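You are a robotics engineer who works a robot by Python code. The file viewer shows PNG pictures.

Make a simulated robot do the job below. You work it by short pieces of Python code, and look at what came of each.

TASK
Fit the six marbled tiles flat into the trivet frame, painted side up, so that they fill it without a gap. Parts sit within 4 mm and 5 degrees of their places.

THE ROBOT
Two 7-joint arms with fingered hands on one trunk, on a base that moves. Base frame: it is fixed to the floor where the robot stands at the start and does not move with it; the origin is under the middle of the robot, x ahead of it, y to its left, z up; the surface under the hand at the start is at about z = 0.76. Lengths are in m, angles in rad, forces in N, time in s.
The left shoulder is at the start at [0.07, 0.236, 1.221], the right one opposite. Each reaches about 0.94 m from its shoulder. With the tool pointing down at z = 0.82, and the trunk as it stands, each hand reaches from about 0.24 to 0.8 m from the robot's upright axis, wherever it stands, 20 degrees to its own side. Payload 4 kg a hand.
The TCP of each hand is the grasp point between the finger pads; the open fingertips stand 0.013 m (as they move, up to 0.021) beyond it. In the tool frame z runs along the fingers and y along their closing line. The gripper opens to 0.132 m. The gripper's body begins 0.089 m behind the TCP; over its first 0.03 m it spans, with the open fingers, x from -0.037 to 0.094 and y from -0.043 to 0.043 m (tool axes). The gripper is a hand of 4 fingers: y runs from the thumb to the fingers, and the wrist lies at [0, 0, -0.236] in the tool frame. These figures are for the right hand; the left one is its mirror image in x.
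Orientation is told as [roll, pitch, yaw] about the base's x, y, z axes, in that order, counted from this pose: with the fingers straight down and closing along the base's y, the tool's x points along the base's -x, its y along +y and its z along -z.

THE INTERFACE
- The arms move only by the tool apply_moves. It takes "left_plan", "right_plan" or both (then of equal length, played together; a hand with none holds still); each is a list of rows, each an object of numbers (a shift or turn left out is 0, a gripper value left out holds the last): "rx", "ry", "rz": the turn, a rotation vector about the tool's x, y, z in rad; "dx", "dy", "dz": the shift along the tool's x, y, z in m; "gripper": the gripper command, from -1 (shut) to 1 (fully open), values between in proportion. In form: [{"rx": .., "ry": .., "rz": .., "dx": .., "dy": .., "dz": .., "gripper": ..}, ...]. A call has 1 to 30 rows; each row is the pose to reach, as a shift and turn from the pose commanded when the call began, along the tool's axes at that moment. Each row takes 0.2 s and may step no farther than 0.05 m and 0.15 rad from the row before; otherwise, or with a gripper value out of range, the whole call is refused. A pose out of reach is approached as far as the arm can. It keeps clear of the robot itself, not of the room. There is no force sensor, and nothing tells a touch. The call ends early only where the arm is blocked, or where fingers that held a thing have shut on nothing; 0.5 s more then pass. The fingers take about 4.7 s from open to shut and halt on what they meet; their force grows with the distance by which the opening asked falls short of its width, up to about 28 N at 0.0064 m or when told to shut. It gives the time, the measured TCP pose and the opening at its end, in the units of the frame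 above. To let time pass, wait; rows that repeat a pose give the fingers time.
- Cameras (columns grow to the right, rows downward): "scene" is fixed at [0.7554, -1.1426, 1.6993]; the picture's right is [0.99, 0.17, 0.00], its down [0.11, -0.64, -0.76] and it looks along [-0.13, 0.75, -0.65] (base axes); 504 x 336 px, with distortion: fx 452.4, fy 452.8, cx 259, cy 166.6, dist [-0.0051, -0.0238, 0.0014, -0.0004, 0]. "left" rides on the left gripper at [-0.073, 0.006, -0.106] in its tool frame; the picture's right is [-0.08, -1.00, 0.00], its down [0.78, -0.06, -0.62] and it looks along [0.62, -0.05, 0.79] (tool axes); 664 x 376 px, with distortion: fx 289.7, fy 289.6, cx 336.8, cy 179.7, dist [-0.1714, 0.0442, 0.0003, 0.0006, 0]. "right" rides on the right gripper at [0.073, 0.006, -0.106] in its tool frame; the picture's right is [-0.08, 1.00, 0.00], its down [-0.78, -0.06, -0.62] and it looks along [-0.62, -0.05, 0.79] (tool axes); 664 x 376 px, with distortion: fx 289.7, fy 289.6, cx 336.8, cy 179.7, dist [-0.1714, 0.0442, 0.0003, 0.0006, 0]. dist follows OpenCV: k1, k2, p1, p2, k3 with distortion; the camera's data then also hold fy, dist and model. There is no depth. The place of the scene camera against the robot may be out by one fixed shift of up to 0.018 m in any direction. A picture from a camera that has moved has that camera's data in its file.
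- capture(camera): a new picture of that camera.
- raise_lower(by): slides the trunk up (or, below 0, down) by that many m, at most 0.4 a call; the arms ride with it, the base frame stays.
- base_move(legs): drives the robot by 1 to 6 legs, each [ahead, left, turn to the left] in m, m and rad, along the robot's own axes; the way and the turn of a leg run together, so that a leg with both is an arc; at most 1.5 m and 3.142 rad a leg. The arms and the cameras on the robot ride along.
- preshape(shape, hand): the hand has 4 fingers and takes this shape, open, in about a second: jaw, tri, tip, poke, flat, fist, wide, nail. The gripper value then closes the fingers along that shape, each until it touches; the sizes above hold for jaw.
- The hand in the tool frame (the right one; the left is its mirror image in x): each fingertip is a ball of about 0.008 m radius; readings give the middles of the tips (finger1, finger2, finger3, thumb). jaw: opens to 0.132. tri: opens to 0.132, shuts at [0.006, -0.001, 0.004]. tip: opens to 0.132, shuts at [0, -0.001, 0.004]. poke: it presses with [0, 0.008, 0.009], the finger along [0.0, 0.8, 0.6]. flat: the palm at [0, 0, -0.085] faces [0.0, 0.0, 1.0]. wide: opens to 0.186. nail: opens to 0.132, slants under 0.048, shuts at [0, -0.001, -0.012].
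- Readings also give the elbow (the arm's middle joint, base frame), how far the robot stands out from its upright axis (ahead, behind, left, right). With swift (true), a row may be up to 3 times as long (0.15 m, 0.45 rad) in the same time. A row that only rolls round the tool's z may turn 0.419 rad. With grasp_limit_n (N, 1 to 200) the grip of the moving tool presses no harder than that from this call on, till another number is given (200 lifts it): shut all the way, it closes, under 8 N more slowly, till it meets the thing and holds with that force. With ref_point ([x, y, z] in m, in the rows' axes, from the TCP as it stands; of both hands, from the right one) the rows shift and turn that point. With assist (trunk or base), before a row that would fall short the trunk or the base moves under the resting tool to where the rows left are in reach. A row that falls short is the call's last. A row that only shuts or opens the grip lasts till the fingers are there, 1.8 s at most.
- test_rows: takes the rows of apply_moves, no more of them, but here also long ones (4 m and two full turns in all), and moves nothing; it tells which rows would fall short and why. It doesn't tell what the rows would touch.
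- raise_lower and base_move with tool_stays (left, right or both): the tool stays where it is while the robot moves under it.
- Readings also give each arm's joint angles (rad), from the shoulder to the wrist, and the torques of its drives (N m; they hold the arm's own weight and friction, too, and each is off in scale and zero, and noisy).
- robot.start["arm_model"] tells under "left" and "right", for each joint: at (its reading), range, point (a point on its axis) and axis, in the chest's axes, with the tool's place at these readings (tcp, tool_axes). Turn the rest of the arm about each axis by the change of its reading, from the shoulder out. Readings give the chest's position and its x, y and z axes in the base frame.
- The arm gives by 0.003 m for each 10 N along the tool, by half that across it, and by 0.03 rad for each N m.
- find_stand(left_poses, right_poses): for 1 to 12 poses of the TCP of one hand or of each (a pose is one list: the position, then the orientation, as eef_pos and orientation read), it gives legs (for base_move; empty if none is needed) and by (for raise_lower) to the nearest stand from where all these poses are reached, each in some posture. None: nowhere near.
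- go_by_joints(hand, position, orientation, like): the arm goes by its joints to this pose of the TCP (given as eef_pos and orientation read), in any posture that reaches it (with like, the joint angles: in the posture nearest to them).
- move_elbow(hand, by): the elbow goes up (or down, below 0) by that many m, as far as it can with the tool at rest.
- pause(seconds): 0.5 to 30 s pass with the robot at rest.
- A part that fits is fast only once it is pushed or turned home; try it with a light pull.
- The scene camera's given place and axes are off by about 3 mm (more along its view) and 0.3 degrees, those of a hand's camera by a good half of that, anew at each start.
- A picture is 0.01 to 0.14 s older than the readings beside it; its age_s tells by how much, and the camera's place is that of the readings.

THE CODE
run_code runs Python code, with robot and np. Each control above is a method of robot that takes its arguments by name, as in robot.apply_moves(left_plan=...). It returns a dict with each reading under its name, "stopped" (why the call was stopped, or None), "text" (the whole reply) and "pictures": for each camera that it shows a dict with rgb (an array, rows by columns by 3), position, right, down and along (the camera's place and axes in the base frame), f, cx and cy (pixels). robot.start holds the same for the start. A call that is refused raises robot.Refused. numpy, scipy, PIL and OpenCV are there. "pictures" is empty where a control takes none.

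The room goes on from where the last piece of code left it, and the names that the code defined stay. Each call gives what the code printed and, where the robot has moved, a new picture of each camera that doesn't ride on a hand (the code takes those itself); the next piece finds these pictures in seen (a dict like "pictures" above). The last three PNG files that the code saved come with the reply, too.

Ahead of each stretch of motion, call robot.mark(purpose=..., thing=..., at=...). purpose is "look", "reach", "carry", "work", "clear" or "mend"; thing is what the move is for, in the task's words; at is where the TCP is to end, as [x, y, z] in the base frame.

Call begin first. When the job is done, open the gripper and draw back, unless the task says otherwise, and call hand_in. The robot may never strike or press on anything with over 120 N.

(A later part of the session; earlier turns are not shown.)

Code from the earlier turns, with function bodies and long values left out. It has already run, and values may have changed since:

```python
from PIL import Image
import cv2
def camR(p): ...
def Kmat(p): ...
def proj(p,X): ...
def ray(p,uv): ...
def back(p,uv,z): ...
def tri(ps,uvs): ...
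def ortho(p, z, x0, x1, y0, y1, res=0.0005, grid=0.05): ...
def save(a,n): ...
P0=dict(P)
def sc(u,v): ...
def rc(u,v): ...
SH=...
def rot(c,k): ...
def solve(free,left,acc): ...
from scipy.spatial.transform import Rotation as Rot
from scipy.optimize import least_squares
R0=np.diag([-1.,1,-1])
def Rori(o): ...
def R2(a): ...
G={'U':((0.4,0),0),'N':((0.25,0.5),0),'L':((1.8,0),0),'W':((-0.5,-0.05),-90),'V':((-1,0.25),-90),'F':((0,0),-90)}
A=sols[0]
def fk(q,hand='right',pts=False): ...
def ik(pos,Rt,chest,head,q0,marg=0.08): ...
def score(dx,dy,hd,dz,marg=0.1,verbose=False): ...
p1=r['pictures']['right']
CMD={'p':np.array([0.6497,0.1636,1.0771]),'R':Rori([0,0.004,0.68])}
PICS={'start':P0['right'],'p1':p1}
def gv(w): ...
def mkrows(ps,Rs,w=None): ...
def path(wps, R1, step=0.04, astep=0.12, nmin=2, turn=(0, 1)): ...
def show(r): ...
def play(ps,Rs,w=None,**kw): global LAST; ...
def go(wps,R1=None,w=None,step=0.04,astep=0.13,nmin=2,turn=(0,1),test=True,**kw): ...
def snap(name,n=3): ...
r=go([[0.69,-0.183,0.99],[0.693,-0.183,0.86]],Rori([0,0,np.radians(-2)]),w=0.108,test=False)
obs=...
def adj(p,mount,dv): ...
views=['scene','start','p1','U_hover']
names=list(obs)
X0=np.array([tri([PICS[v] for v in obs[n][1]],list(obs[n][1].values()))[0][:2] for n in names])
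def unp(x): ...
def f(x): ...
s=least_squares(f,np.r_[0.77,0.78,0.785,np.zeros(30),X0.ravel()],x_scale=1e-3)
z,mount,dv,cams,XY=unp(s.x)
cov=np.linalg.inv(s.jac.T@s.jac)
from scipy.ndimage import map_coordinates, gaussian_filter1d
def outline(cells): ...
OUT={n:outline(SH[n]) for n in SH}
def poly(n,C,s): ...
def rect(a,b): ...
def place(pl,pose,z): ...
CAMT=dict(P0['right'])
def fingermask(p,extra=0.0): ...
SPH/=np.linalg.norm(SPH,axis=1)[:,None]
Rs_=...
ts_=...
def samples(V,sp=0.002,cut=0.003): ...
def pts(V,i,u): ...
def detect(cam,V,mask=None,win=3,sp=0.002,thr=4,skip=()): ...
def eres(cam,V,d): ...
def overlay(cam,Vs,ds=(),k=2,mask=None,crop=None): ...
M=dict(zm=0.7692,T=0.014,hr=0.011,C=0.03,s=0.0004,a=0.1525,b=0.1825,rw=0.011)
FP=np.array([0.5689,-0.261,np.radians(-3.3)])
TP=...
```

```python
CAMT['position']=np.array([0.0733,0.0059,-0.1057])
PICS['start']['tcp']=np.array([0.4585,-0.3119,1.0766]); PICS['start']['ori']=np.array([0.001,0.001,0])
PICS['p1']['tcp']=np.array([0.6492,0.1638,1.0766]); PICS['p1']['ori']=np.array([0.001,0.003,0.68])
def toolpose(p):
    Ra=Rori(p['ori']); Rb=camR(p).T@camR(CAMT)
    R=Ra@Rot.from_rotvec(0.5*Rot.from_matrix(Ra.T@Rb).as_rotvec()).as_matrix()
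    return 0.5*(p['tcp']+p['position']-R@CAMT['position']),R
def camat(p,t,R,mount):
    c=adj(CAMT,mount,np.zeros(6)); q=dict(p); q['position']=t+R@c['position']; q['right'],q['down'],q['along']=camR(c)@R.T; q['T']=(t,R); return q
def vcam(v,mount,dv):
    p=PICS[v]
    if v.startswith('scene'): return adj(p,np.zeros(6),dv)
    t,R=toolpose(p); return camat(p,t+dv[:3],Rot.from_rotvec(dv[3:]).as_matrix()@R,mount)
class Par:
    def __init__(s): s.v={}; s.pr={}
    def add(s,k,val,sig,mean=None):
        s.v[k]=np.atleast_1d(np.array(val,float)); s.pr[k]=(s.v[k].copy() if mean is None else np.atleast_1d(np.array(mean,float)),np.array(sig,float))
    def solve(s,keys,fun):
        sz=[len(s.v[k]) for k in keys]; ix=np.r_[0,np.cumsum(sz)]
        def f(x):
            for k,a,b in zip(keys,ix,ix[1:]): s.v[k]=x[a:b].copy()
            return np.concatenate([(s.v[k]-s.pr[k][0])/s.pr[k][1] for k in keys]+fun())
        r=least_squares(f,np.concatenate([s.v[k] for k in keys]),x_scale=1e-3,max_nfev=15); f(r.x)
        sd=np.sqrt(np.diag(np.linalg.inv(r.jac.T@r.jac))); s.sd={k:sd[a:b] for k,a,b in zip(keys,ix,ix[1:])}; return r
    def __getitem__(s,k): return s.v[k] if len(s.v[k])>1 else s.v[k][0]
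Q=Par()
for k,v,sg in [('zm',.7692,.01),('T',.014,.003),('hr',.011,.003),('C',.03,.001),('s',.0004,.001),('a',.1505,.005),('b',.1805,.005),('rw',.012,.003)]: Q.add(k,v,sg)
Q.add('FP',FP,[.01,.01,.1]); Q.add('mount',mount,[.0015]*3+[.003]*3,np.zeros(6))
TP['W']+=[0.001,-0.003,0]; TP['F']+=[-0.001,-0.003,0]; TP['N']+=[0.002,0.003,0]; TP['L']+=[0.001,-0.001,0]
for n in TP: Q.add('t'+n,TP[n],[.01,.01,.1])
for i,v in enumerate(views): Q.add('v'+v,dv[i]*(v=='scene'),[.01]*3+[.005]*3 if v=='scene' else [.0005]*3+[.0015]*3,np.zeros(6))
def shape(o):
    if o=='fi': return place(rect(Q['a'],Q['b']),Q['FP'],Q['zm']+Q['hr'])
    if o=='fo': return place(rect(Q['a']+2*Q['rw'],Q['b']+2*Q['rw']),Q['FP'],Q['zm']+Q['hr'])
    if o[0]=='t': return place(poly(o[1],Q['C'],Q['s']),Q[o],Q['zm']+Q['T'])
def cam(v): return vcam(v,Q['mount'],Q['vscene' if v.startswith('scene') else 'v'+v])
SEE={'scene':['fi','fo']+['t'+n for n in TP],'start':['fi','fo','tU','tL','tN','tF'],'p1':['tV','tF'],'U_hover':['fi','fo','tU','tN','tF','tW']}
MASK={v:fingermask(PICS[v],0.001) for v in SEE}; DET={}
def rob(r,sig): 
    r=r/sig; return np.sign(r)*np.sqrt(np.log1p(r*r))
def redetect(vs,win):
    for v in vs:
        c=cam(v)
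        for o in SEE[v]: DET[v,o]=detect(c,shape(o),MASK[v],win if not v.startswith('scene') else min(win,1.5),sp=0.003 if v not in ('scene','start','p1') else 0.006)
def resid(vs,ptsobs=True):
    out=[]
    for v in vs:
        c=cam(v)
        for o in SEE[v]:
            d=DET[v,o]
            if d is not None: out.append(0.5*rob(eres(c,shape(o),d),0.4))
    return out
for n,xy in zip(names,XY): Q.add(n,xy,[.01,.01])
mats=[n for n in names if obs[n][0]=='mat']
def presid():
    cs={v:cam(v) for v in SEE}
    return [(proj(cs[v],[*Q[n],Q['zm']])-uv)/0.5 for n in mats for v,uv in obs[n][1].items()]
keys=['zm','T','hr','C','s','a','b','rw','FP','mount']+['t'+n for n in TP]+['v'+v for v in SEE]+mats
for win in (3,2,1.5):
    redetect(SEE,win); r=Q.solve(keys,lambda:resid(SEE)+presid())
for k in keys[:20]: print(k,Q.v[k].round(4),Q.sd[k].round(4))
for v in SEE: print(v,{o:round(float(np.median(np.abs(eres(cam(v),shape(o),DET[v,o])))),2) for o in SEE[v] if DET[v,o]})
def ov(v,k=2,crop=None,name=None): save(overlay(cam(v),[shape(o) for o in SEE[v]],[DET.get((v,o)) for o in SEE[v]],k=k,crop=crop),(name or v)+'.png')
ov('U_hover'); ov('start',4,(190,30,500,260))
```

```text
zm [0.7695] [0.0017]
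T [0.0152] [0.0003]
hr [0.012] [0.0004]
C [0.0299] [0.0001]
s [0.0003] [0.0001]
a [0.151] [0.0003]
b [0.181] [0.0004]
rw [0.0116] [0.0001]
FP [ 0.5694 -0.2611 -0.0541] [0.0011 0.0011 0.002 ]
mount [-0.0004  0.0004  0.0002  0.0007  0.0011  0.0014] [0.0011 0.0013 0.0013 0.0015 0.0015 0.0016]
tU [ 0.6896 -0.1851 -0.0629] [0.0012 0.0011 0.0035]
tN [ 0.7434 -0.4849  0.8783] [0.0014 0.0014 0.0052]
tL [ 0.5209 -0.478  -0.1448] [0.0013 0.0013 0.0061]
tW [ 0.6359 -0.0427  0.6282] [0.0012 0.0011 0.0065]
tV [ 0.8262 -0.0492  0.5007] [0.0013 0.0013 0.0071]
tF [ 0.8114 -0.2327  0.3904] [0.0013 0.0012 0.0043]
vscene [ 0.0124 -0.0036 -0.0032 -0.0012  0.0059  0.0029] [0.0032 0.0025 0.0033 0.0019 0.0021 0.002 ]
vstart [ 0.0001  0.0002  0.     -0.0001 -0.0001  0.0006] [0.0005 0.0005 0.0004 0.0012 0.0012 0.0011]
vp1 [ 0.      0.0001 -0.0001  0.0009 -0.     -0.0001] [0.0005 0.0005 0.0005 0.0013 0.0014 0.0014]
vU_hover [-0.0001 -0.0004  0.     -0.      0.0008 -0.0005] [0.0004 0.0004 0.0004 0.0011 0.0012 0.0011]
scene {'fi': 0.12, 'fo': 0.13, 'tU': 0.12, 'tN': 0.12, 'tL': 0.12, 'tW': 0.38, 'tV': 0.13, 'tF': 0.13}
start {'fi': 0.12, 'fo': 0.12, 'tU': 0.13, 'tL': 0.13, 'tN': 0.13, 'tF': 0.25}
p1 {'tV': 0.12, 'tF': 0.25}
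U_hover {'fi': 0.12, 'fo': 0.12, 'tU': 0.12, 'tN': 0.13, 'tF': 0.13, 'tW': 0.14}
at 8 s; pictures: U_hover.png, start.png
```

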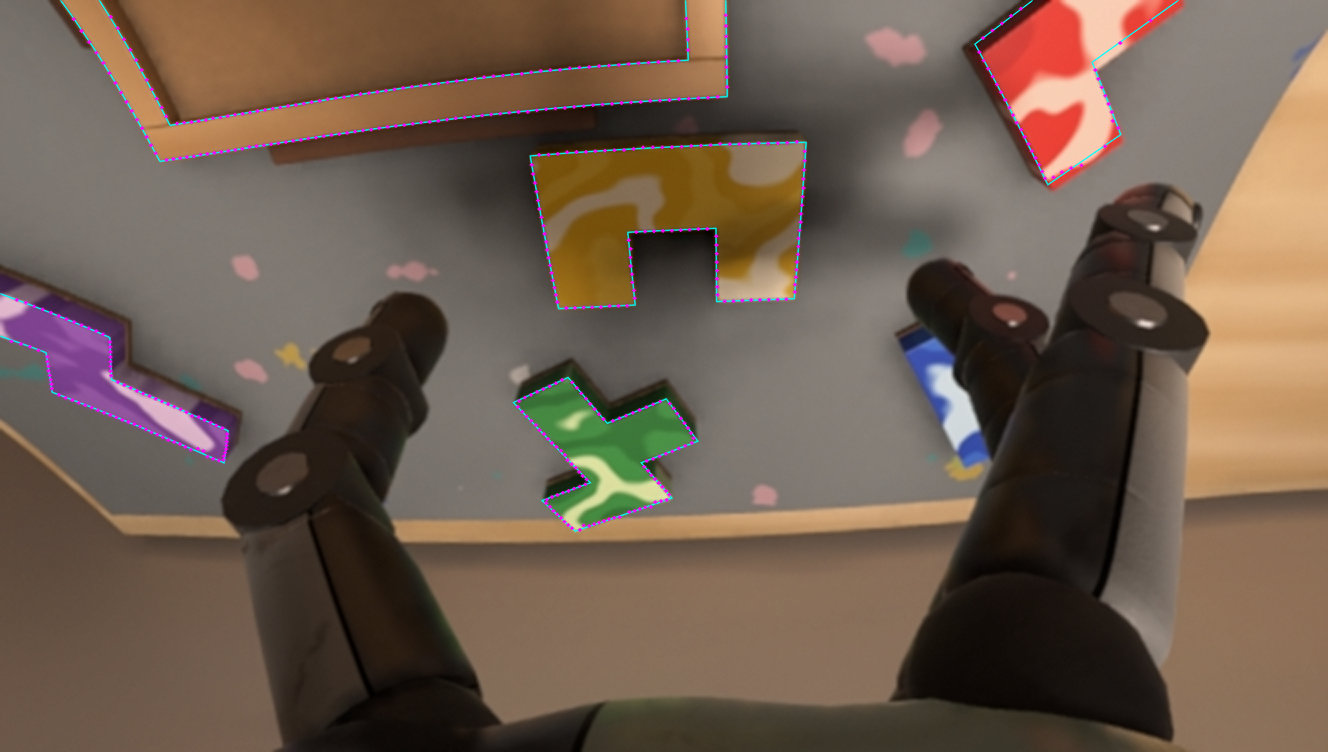

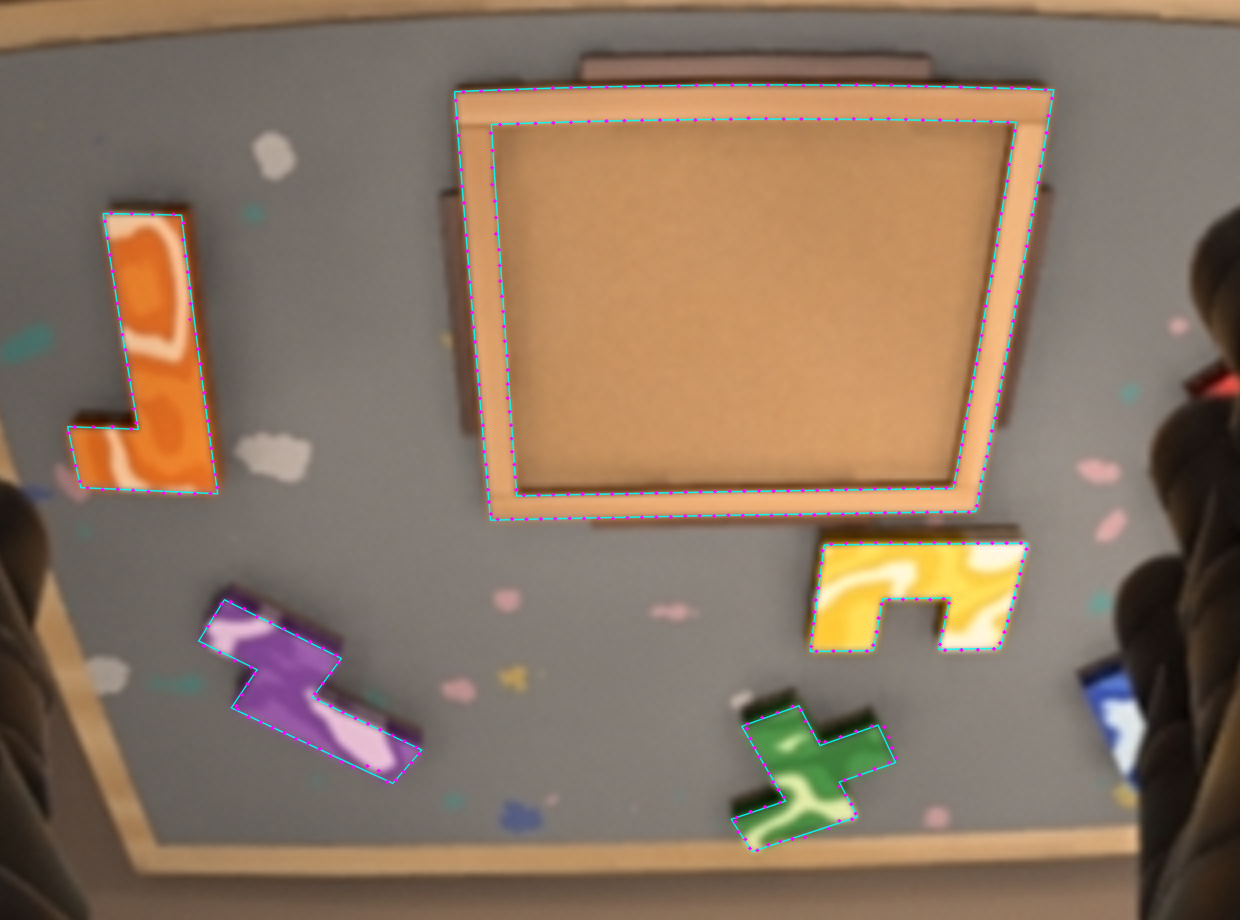

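```python
PICS['start']['tips']=np.array(robot.start['right_fingertips']); PICS['p1']['tips']=np.array([[0.023,0.0744,0.005],[0.0001,0.0741,0.0047],[-0.023,0.074,0.005],[0.0006,-0.0758,0.0037]])
Q.add('rb',0.008,0.002); Q.add('rt',0.009,0.002)
BALL={}
def ballpts(c,t,rad,ang):
    d=t-c['position']; L=np.linalg.norm(d); d=d/L
    up=-camR(c)[1]; up=up-d*(up@d); up/=np.linalg.norm(up); rt=np.cross(d,up)
    return t-d*rad*rad/L+rad*np.sqrt(1-(rad/L)**2)*(np.cos(ang)[:,None]*up+np.sin(ang)[:,None]*rt)
def balldet(v,j,a0,a1,win=5):
    c=adj(CAMT,Q['mount'],np.zeros(6)); t=PICS[v]['tips'][j]; ang=np.radians(np.arange(a0,a1,6.)); rad=Q['rt' if j==3 else 'rb']
    uv=proj(c,ballpts(c,t,rad,ang)); nr=proj(c,ballpts(c,t,rad*1.01,ang))-uv; nr/=np.linalg.norm(nr,axis=1)[:,None]
    ss=np.arange(-win,win,0.125); Qq=uv[:,None]+nr[:,None]*ss[None,:,None]
    prof=map_coordinates(PICS[v]['rgb'].astype(float).mean(2),[Qq[...,1],Qq[...,0]],order=3)
    k=gaussian_filter1d(prof,3,axis=1,order=1).argmax(1)
    BALL[v,j]=dict(ang=ang,uv=uv+nr*ss[k][:,None],n=nr)
    if 'b%s%d'%(v,j) not in Q.v: Q.add('b%s%d'%(v,j),np.zeros(3),[.0004]*3)
def bresid():
    c=adj(CAMT,Q['mount'],np.zeros(6))
    return [0.5*rob(((proj(c,ballpts(c,PICS[v]['tips'][j]+Q['b%s%d'%(v,j)],Q['rt' if j==3 else 'rb'],d['ang']))-d['uv'])*d['n']).sum(1),0.4) for (v,j),d in BALL.items()]
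balldet('p1',3,-25,100); balldet('p1',0,-110,15); balldet('p1',1,-100,-5); balldet('U_hover',3,-25,100); balldet('U_hover',1,-110,15)
Q.v['tW']=Q.v['tW']+[0.0018,0,0]
def allkeys(): return ['zm','T','hr','C','s','a','b','rw','FP','mount','rb','rt']+['t'+n for n in TP]+['v'+v for v in SEE]+mats+['b%s%d'%k for k in BALL]
for win in (3,2):
    redetect(SEE,win); r=Q.solve(allkeys(),lambda:resid(SEE)+presid()+bresid())
for k in allkeys():
    if k not in mats: print(k,Q.v[k].round(4),Q.sd[k].round(4))
c=adj(CAMT,Q['mount'],np.zeros(6)); c['rgb']=PICS['U_hover']['rgb']
save(overlay(c,[ballpts(c,PICS['U_hover']['tips'][j],Q['rt' if j==3 else 'rb'],np.linspace(0,6.28,30)) for j in (1,3)],[BALL['U_hover',j] for j in (1,3)],k=4,crop=(150,0,560,220)),'a.png')
```

```text
zm [0.7697] [0.0009]
T [0.0152] [0.0003]
hr [0.0121] [0.0004]
C [0.0299] [0.0001]
s [0.0004] [0.0001]
a [0.151] [0.0003]
b [0.181] [0.0004]
rw [0.0116] [0.0001]
FP [ 0.5703 -0.2609 -0.0542] [0.0005 0.0005 0.0018]
mount [-0.0002  0.0014  0.0005  0.0009  0.0011  0.0016] [0.0004 0.0003 0.0005 0.0014 0.0014 0.0014]
rb [0.0079] [0.0002]
rt [0.0093] [0.0003]
tU [ 0.6905 -0.1849 -0.0632] [0.0006 0.0005 0.0034]
tN [ 0.7443 -0.4848  0.8784] [0.0009 0.0008 0.0051]
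tL [ 0.5216 -0.4779 -0.1445] [0.0008 0.0008 0.006 ]
tW [ 0.6395 -0.0407  0.6372] [0.0006 0.0007 0.0059]
tV [ 0.827  -0.0488  0.5004] [0.0008 0.0007 0.007 ]
tF [ 0.8123 -0.2325  0.3903] [0.0008 0.0006 0.0042]
vscene [ 0.013  -0.004  -0.0034 -0.0006  0.0058  0.0026] [0.003  0.0021 0.0031 0.0019 0.0021 0.0018]
vstart [ 0.      0.0002 -0.     -0.0001  0.      0.0006] [0.0005 0.0004 0.0004 0.0012 0.0012 0.0011]
vp1 [ 0.0001  0.0001  0.      0.0005 -0.0003 -0.0001] [0.0005 0.0005 0.0005 0.0013 0.0014 0.0013]
vU_hover [-0.0002 -0.0003  0.      0.0002  0.0008 -0.0004] [0.0004 0.0004 0.0004 0.0011 0.0012 0.0011]
bp13 [-0.0001  0.0001 -0.    ] [0.0003 0.0003 0.0004]
bp10 [ 0.0001 -0.      0.0001] [0.0003 0.0003 0.0004]
bp11 [ 0.0001 -0.      0.    ] [0.0003 0.0003 0.0003]
bU_hover3 [ 0.0001 -0.0001 -0.    ] [0.0003 0.0003 0.0004]
bU_hover1 [ 0.      0.0001 -0.    ] [0.0003 0.0003 0.0004]
at 8 s; pictures: a.png
```

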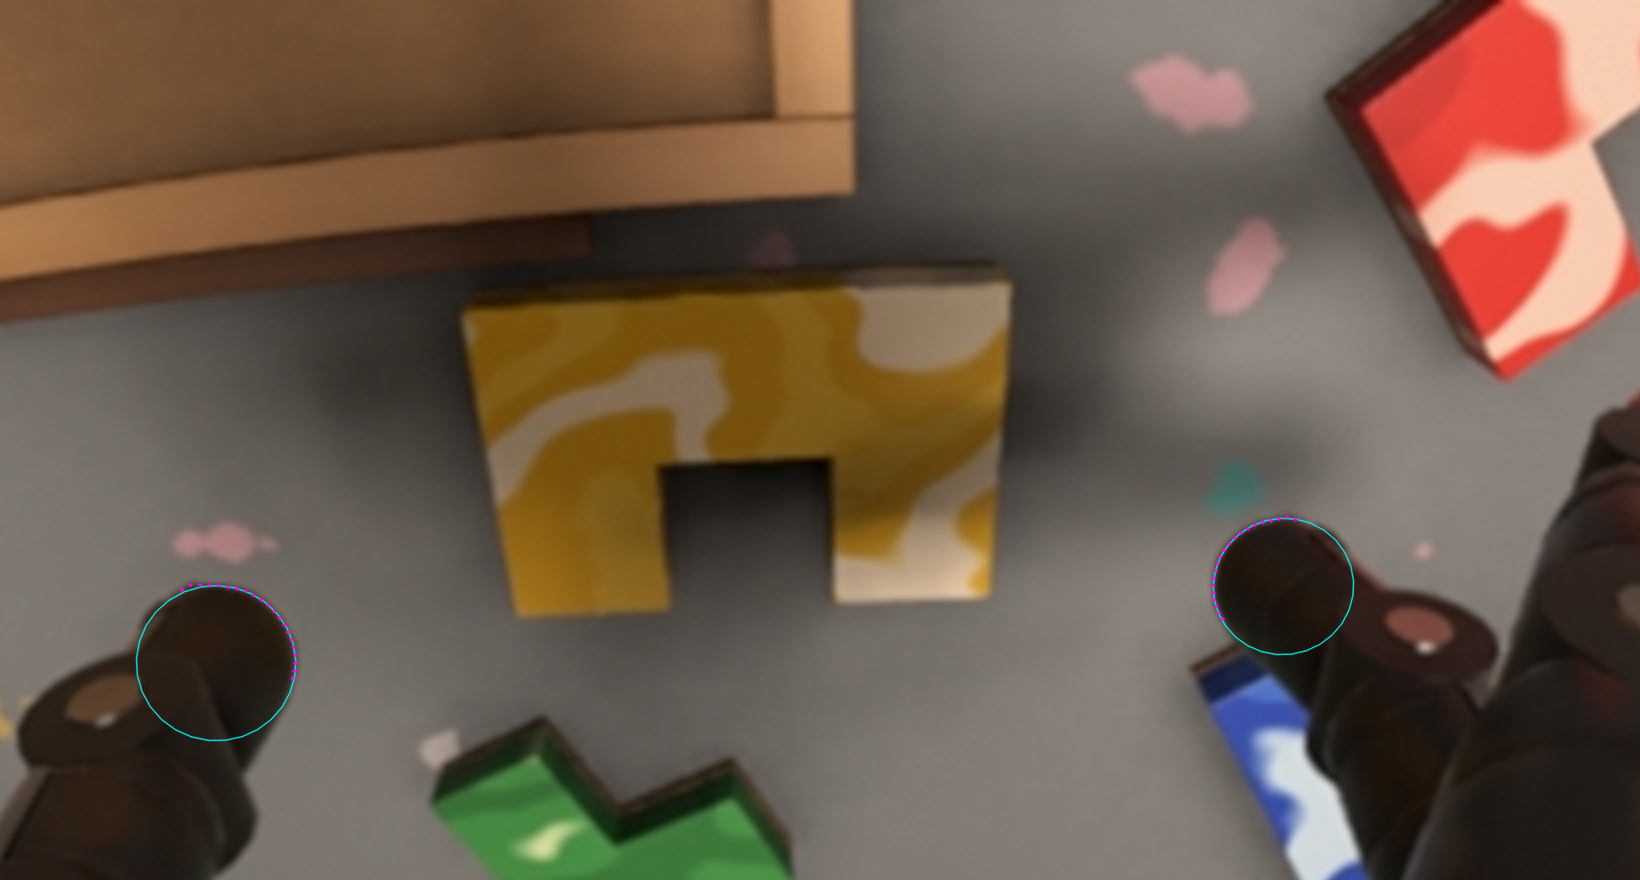

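```python
def offs(v):
    t,R=cam(v)['T']; cp,cR=PICS[v]['cmd']
    return t-cp,Rot.from_matrix(R@cR.T).as_rotvec()
print(offs('U_hover'))
def grasp_pose(n,g,ga,h=0.0015):
    tp=Q['t'+n]; xy=tp[:2]+R2(tp[2])@np.array(g)*Q['C']
    return np.array([*xy,Q['zm']+Q['T']+h]),Rori([0,0,tp[2]+np.radians(ga)])
def tocmd(t,R,off): return t-off[0],Rot.from_rotvec(-off[1]).as_matrix()@R
def addview(v,see,wins=(3,2),full=False):
    Q.add('v'+v,np.zeros(6),[.0005]*3+[.0015]*3); SEE[v]=see; MASK[v]=fingermask(PICS[v],0.001)
    for win in wins:
        redetect([v],win)
        if full: Q.solve(allkeys(),lambda:resid(SEE)+presid()+bresid())
        else: Q.solve(['v'+v],lambda:resid([v]))
    print(v,'dv',Q['v'+v].round(4),{o:(len(DET[v,o]['i']),round(float(np.mean(np.abs(eres(cam(v),shape(o),DET[v,o])))),2)) for o in SEE[v] if DET[v,o]})
    print('  offs',np.round(offs(v),4).tolist())
t,R=grasp_pose('U',(0.4,0),0); OFF=offs('U_hover'); tc,Rc=tocmd(t,R,OFF); print(t,tc)
robot.mark(purpose='reach',thing='yellow tile',at=t.tolist())
r=go([tc+[0,0,0.04],tc],Rc,w=0.1,step=0.022,test=False)
p=snap('U_at'); addview('U_at',['tU','tF','fo'],wins=(5,3,2),full=True); ov('U_at')
for k in ['zm','T','hr','C','s','tU','mount']: print(k,Q.v[k].round(4),Q.sd[k].round(4))
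print('want',grasp_pose('U',(0.4,0),0)[0],'is',cam('U_at')['T'][0])
```

```text
(array([-0.00186585, -0.00066494,  0.00270415]), array([0.00272361, 0.00479736, 0.00285334]))
[ 0.7024262  -0.18568872  0.78639124] [ 0.70429205 -0.18502378  0.78368709]
t 9.0 stopped None | cmd [ 0.7043 -0.185   0.7837] [-0.002 -0.005 -0.066] | meas [0.7027, -0.1828, 0.7835] [-0.002, 0.0, -0.065] w 0.0994
   tips [[0.0228, 0.1006, -0.0112], [0.0004, 0.058, 0.0043], [-0.0234, 0.1028, -0.0118], [0.0, -0.0593, 0.0036]] 
   q [0.298, 1.827, -1.021, 1.801, -0.824, 0.087, 0.845] tq [4.23, 19.25, 6.2, -0.38, 0.06, -0.05, 0.02] chest [0.1008, 0.1187, 1.2211]
U_at dv [-0.0008 -0.0004 -0.0004  0.0003  0.0008 -0.0005] {'tU': (102, 0.32), 'tF': (100, 0.24), 'fo': (64, 0.14)}
  offs [[-0.0024, 0.0014, 0.0003], [0.0026, 0.0054, -0.0]]
zm [0.77] [0.0008]
T [0.0152] [0.0003]
hr [0.012] [0.0004]
C [0.0299] [0.0001]
s [0.0003] [0.0001]
tU [ 0.691  -0.1847 -0.0615] [0.0005 0.0004 0.0024]
mount [-0.0003  0.0013  0.0004  0.0003  0.0015  0.0012] [0.0003 0.0003 0.0005 0.0012 0.0013 0.0013]
want [ 0.70289583 -0.18542525  0.7867053 ] is [ 0.7019121  -0.18366449  0.78395652]
at 9 s; pictures: scene, r.png, U_at.png
```

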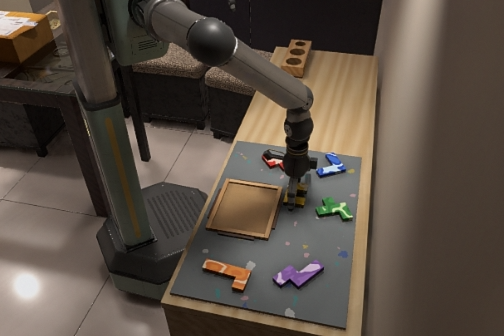

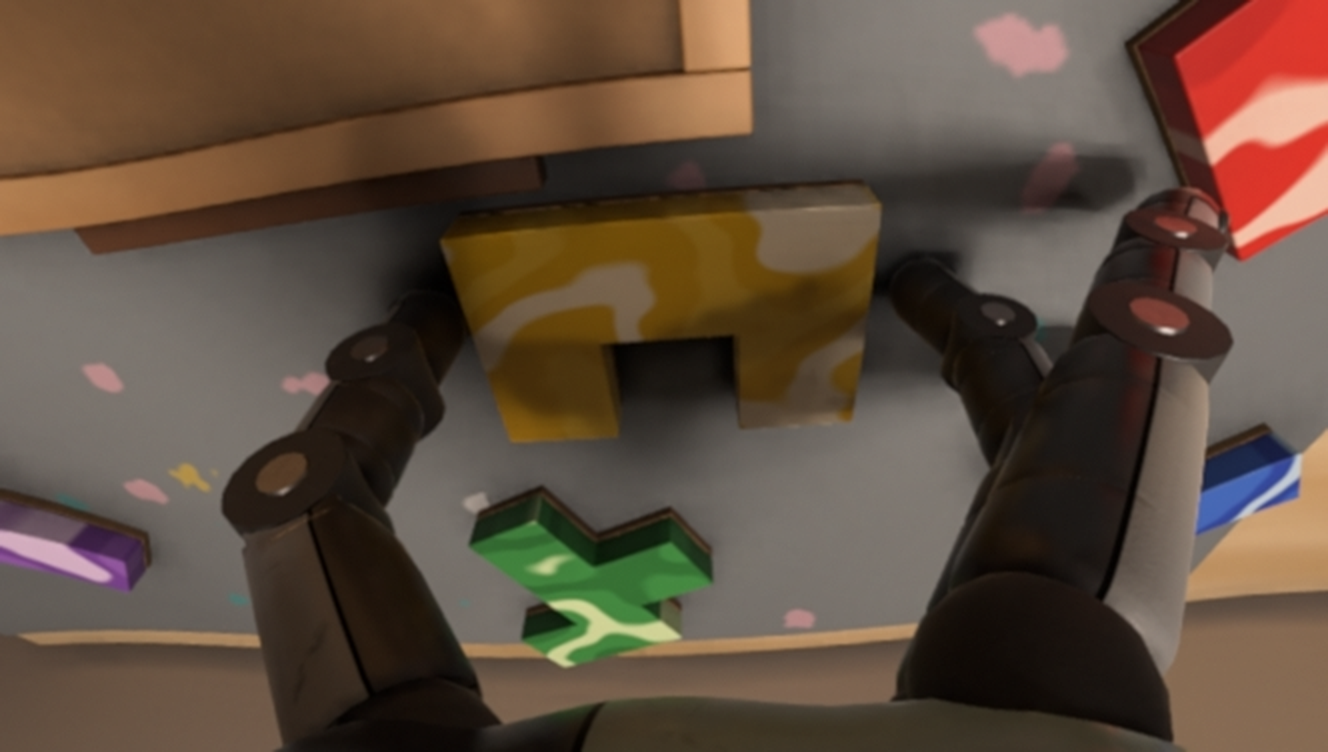

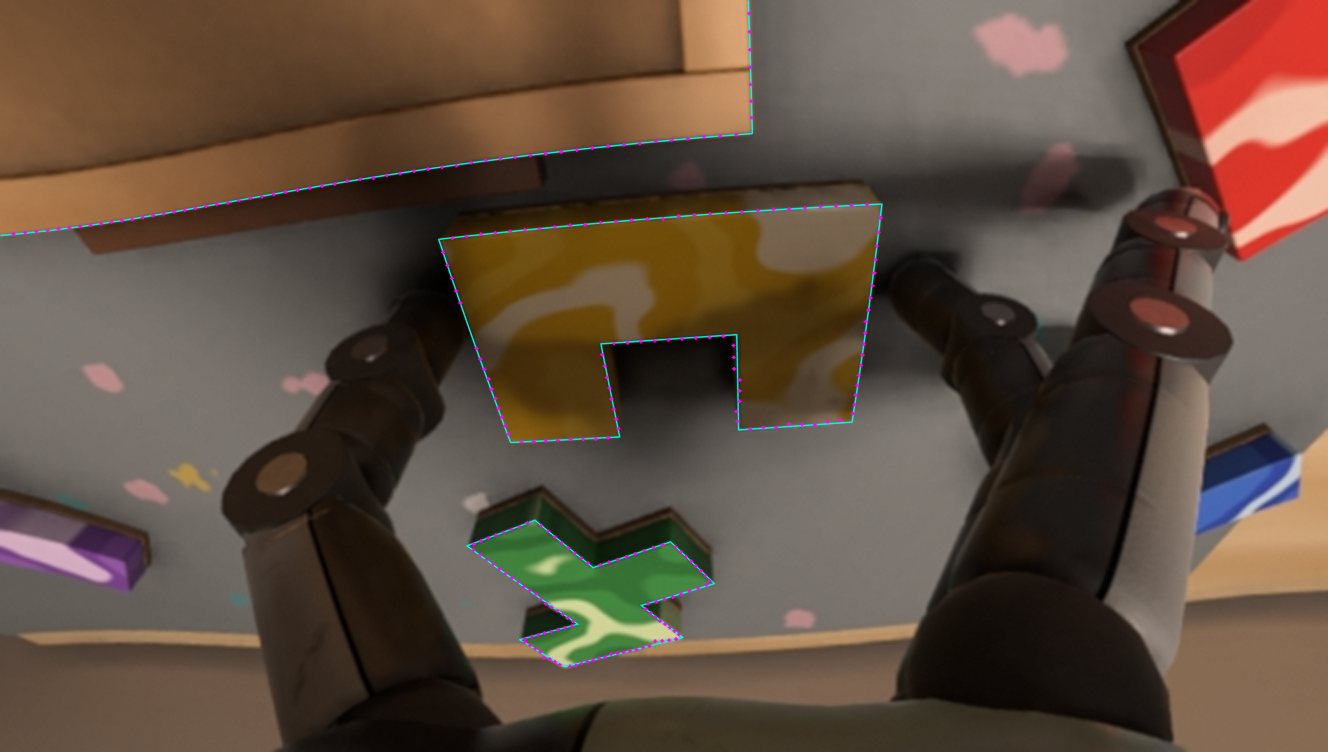

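```python
def bright(c,g=0.6):
    c=dict(c); c['rgb']=(255*(c['rgb']/255.)**g).astype(np.uint8); return c
save(overlay(bright(cam('U_at')),[],[DET['U_at','tU']],k=5,crop=(180,60,500,240)),'a.png')
save(overlay(bright(cam('U_at'),0.7),[],[],k=8,crop=(220,230,380,345)),'b.png')
save(overlay(bright(cam('U_at'),0.7),[],[],k=8,crop=(540,0,664,140)),'c.png')
for v in ('U_hover','U_at'):
    d=DET[v,'tU']; e=eres(cam(v),shape('tU'),d); print([round(float(e[d['i']==i].mean()),2) for i in range(8)])
```

```text
[-0.06, -0.09, -0.04, -0.18, 0.23, -0.14, 0.09, -0.05]
[0.24, -0.12, 0.18, -0.3, -0.5, 0.57, 0.01, -0.1]
at 9 s; pictures: a.png, b.png, c.png
```

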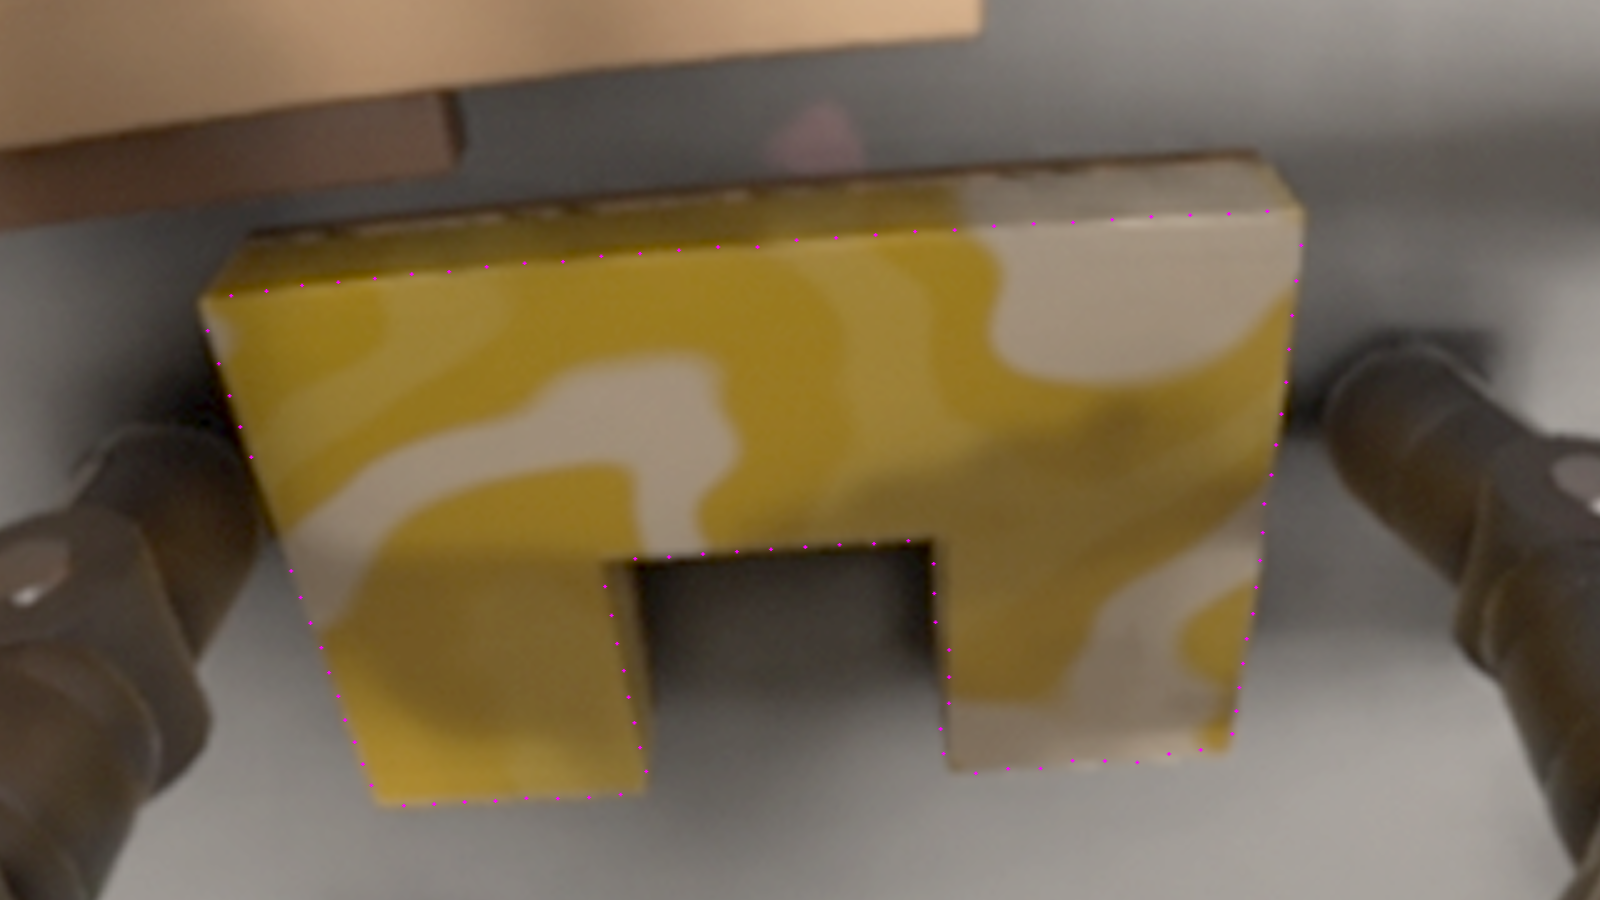

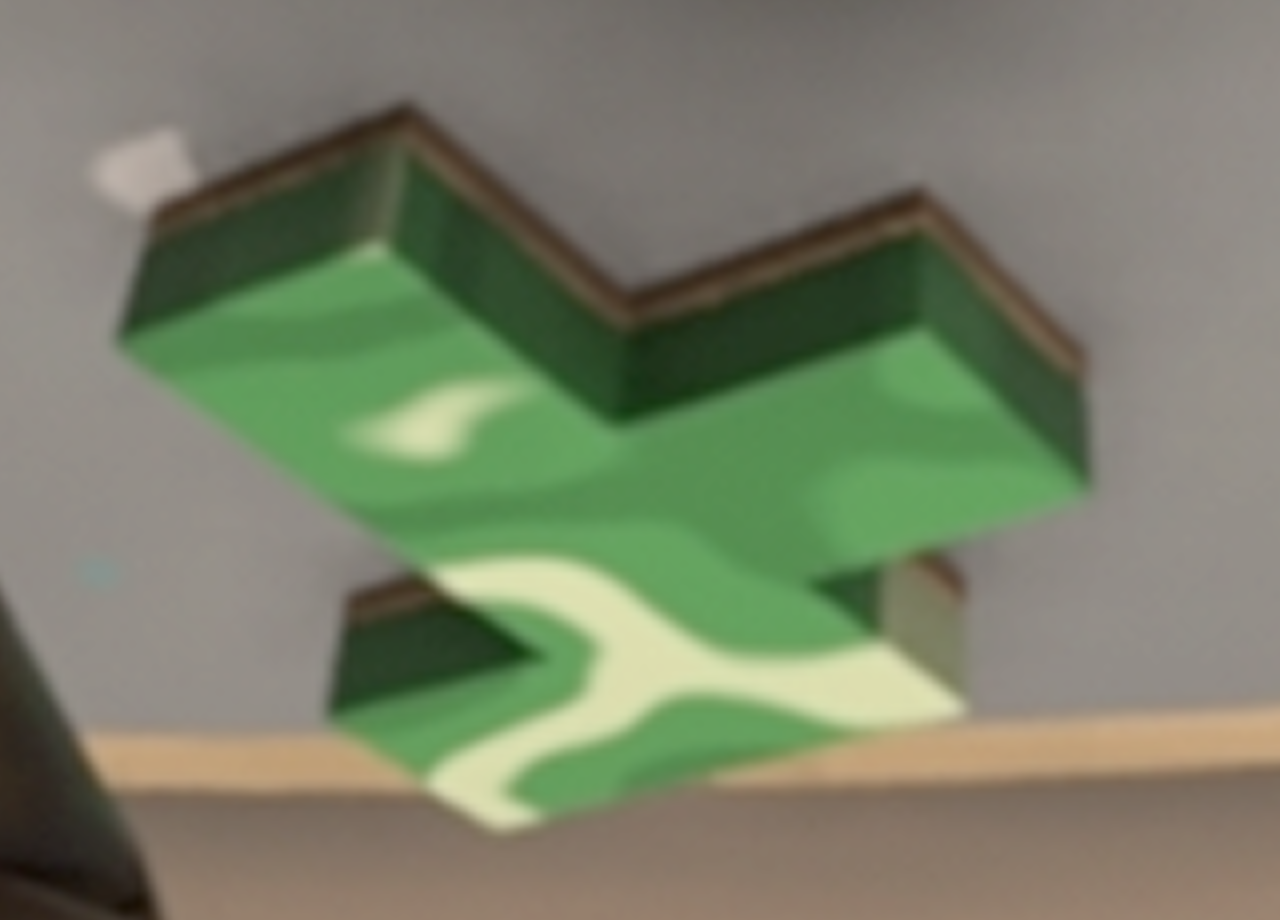

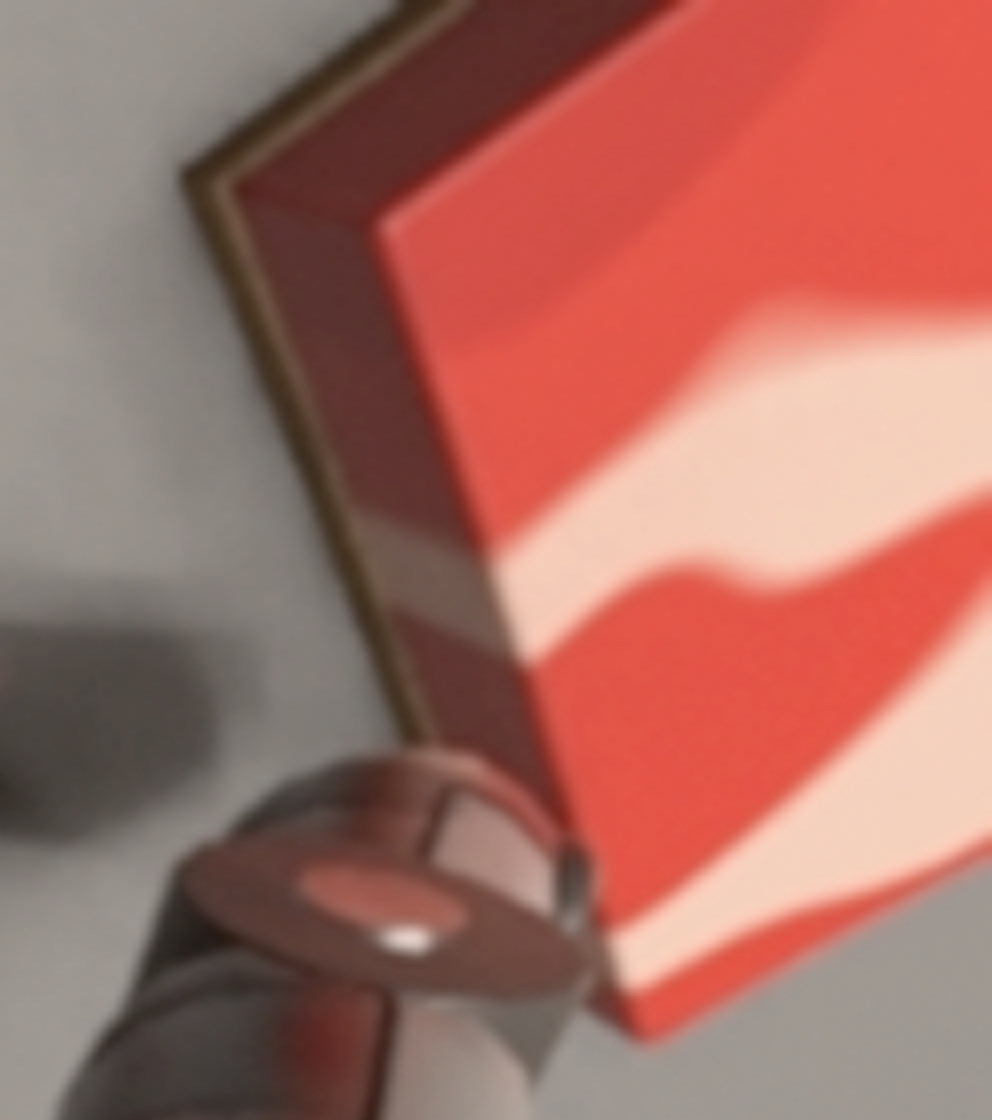

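```python
t,R=grasp_pose('U',(0.4,0),0); OFF=offs('U_at'); tc,Rc=tocmd(t,R,OFF); print(t,tc)
r=play([tc,tc],[Rc,Rc],w=[0.096,0.0],grasp_limit_n=14)
p=snap('U_grip'); addview('U_grip',['tF','fo','fi','tW'],wins=(5,3,2))
print('is',cam('U_grip')['T'][0])
def held(n,x):
    V=np.c_[poly(n,Q['C'],Q['s'])-np.array(G[n][0])*Q['C'],np.zeros(len(OUT[n][0]))]
    Rn=R0@Rot.from_euler('z',-np.radians(G[n][1])).as_matrix()
    return V@(Rot.from_rotvec(x[3:]).as_matrix()@Rn).T+x[:3]
HELD={}
def fitheld(v,n,x0=None,wins=(6,3,2,2),skip=(),tilt=0.05):
    c=adj(CAMT,Q['mount'],np.zeros(6)); c['rgb']=PICS[v]['rgb']; m=fingermask(PICS[v],0.001)
    x=np.array(HELD.get(n,[0,0,0.0015,0,0,0]) if x0 is None else x0,float); xp=x.copy()
    for win in wins:
        d=detect(c,held(n,x),m,win,thr=2.5,skip=skip)
        s=least_squares(lambda x:np.r_[0.5*rob(eres(c,held(n,x),d),0.4 if win<4 else 2),(x-xp)/[.005,.005,.003,tilt,tilt,.1]],x,x_scale=1e-3); x=s.x
    HELD[n]=x; PICS[v]['held']=x; DET[v,'held']=d
    print('held',n,x.round(4),'sd',np.sqrt(np.diag(np.linalg.inv(s.jac.T@s.jac))).round(4),'res',np.abs(eres(c,held(n,x),d)).mean().round(2),len(d['i']))
    return x
def ovh(v,n,k=2,crop=None,extra=(),name='a'):
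    c=cam(v); t,R=c['T']
    save(overlay(bright(c,0.75),[shape(o) for o in SEE[v]]+[held(n,PICS[v]['held'])@R.T+t]+list(extra),[DET.get((v,o)) for o in SEE[v]+['held']],k=k,crop=crop),name+'.png')
fitheld('U_grip','U'); ovh('U_grip','U')
```

```text
[ 0.70289583 -0.18542525  0.7867053 ] [ 0.70527579 -0.18678454  0.78643587]
t 10.7 stopped None | cmd [ 0.7053 -0.1868  0.7864] [-0.002 -0.006 -0.061] | meas [0.7047, -0.1836, 0.7856] [-0.002, -0.002, -0.065] w 0.0819
   tips [[0.0219, 0.0918, -0.0028], [0.0007, 0.0476, 0.0047], [-0.0228, 0.0923, -0.0042], [0.0005, -0.0531, 0.0044]] 
   q [0.298, 1.829, -1.018, 1.798, -0.829, 0.094, 0.841] tq [4.1, 18.99, 6.05, -0.74, 0.06, 0.0, -0.16] chest [0.1007, 0.1187, 1.2211]
U_grip dv [ 0.0003 -0.0002  0.0003  0.0007 -0.0001 -0.0004] {'tF': (100, 0.21), 'fo': (63, 0.13), 'fi': (51, 0.14), 'tW': (23, 0.19)}
  offs [[-0.0012, 0.0021, -0.0003], [0.0025, 0.004, -0.0042]]
is [ 0.70406178 -0.18471111  0.78617754]
held U [ 0.0011 -0.0015  0.0011 -0.0032  0.0029 -0.0051] sd [0.0001 0.0001 0.0002 0.0056 0.0038 0.0031] res 0.26 132
at 11 s; pictures: scene, r.png, a.png
```

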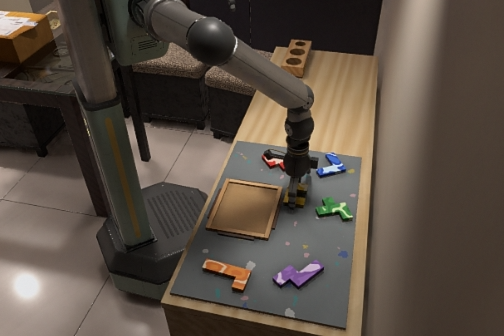

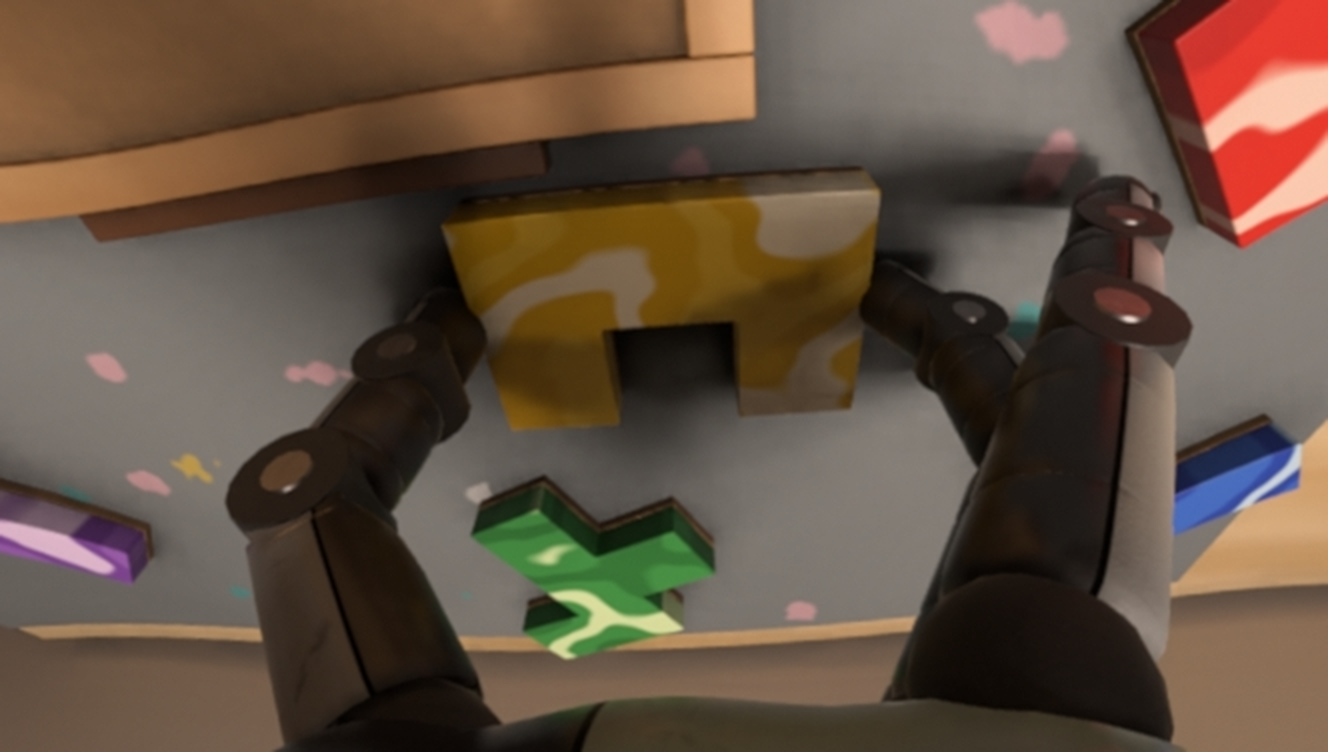

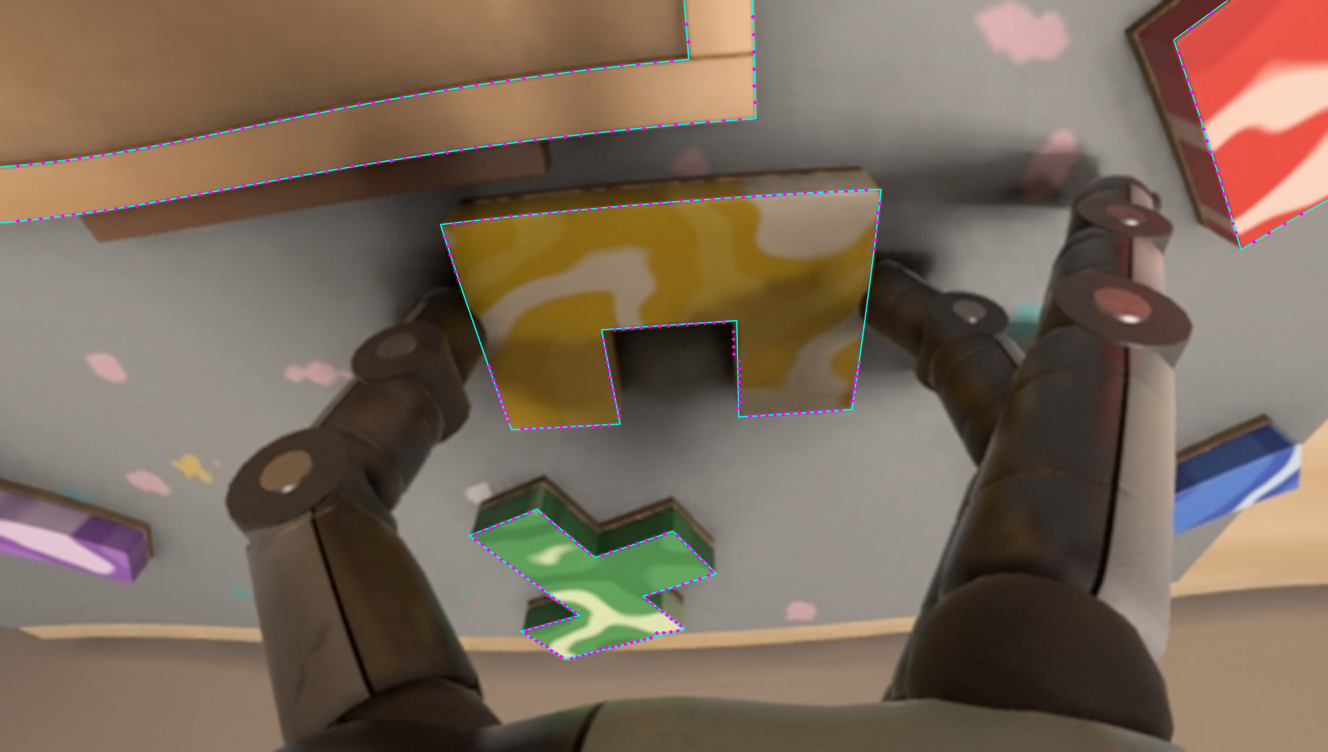

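```python
def slot(n,d=(0,0),da=0):
    k,o,_=A[n]; fp=Q['FP']
    xy=fp[:2]+R2(fp[2])@((np.array(o)-[2,2.5])*Q['C']+np.array(d))
    return np.array([*xy,fp[2]+k*np.pi/2+da])
def tool_for(n,pose,ztop,x=None,level=True):
    x=HELD[n] if x is None else x
    Rn=R0@Rot.from_euler('z',-np.radians(G[n][1])).as_matrix()
    rv=x[3:] if level else x[3:]*[0,0,1]
    R=Rot.from_euler('z',pose[2]).as_matrix()@(Rot.from_rotvec(rv).as_matrix()@Rn).T
    g=np.r_[pose[:2]+R2(pose[2])@np.array(G[n][0])*Q['C'],ztop]
    return g-R@x[:3],R
ZR=Q['zm']+Q['hr']
t,R=tool_for('U',slot('U'),ZR+Q['T']-0.002); print(t)
robot.mark(purpose='carry',thing='yellow tile',at=t.tolist())
r=go([CMD['p']+[0,0,0.028]],step=0.012,test=False)
p=snap('U_up'); fitheld('U_up','U')
```

```text
[ 0.52180188 -0.30156121  0.79629588]
t 11.8 stopped None | cmd [ 0.7053 -0.1868  0.8144] [-0.002 -0.006 -0.061] | meas [0.7037, -0.184, 0.8133] [-0.002, -0.002, -0.065] w 0.0809
   tips [[0.0226, 0.0865, 0.0005], [0.0007, 0.0476, 0.0047], [-0.0231, 0.0823, 0.0017], [0.0002, -0.0533, 0.0031]] 
   q [0.321, 1.89, -0.998, 1.841, -0.859, 0.127, 0.857] tq [3.57, 18.46, 6.42, -1.42, -0.11, 0.15, -0.11] chest [0.1006, 0.1188, 1.2211]
held U [ 0.001  -0.0013  0.0013  0.0028 -0.0068 -0.0032] sd [0.0001 0.0001 0.0002 0.0066 0.0044 0.0034] res 0.31 131
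at 12 s; pictures: scene, r.png
```

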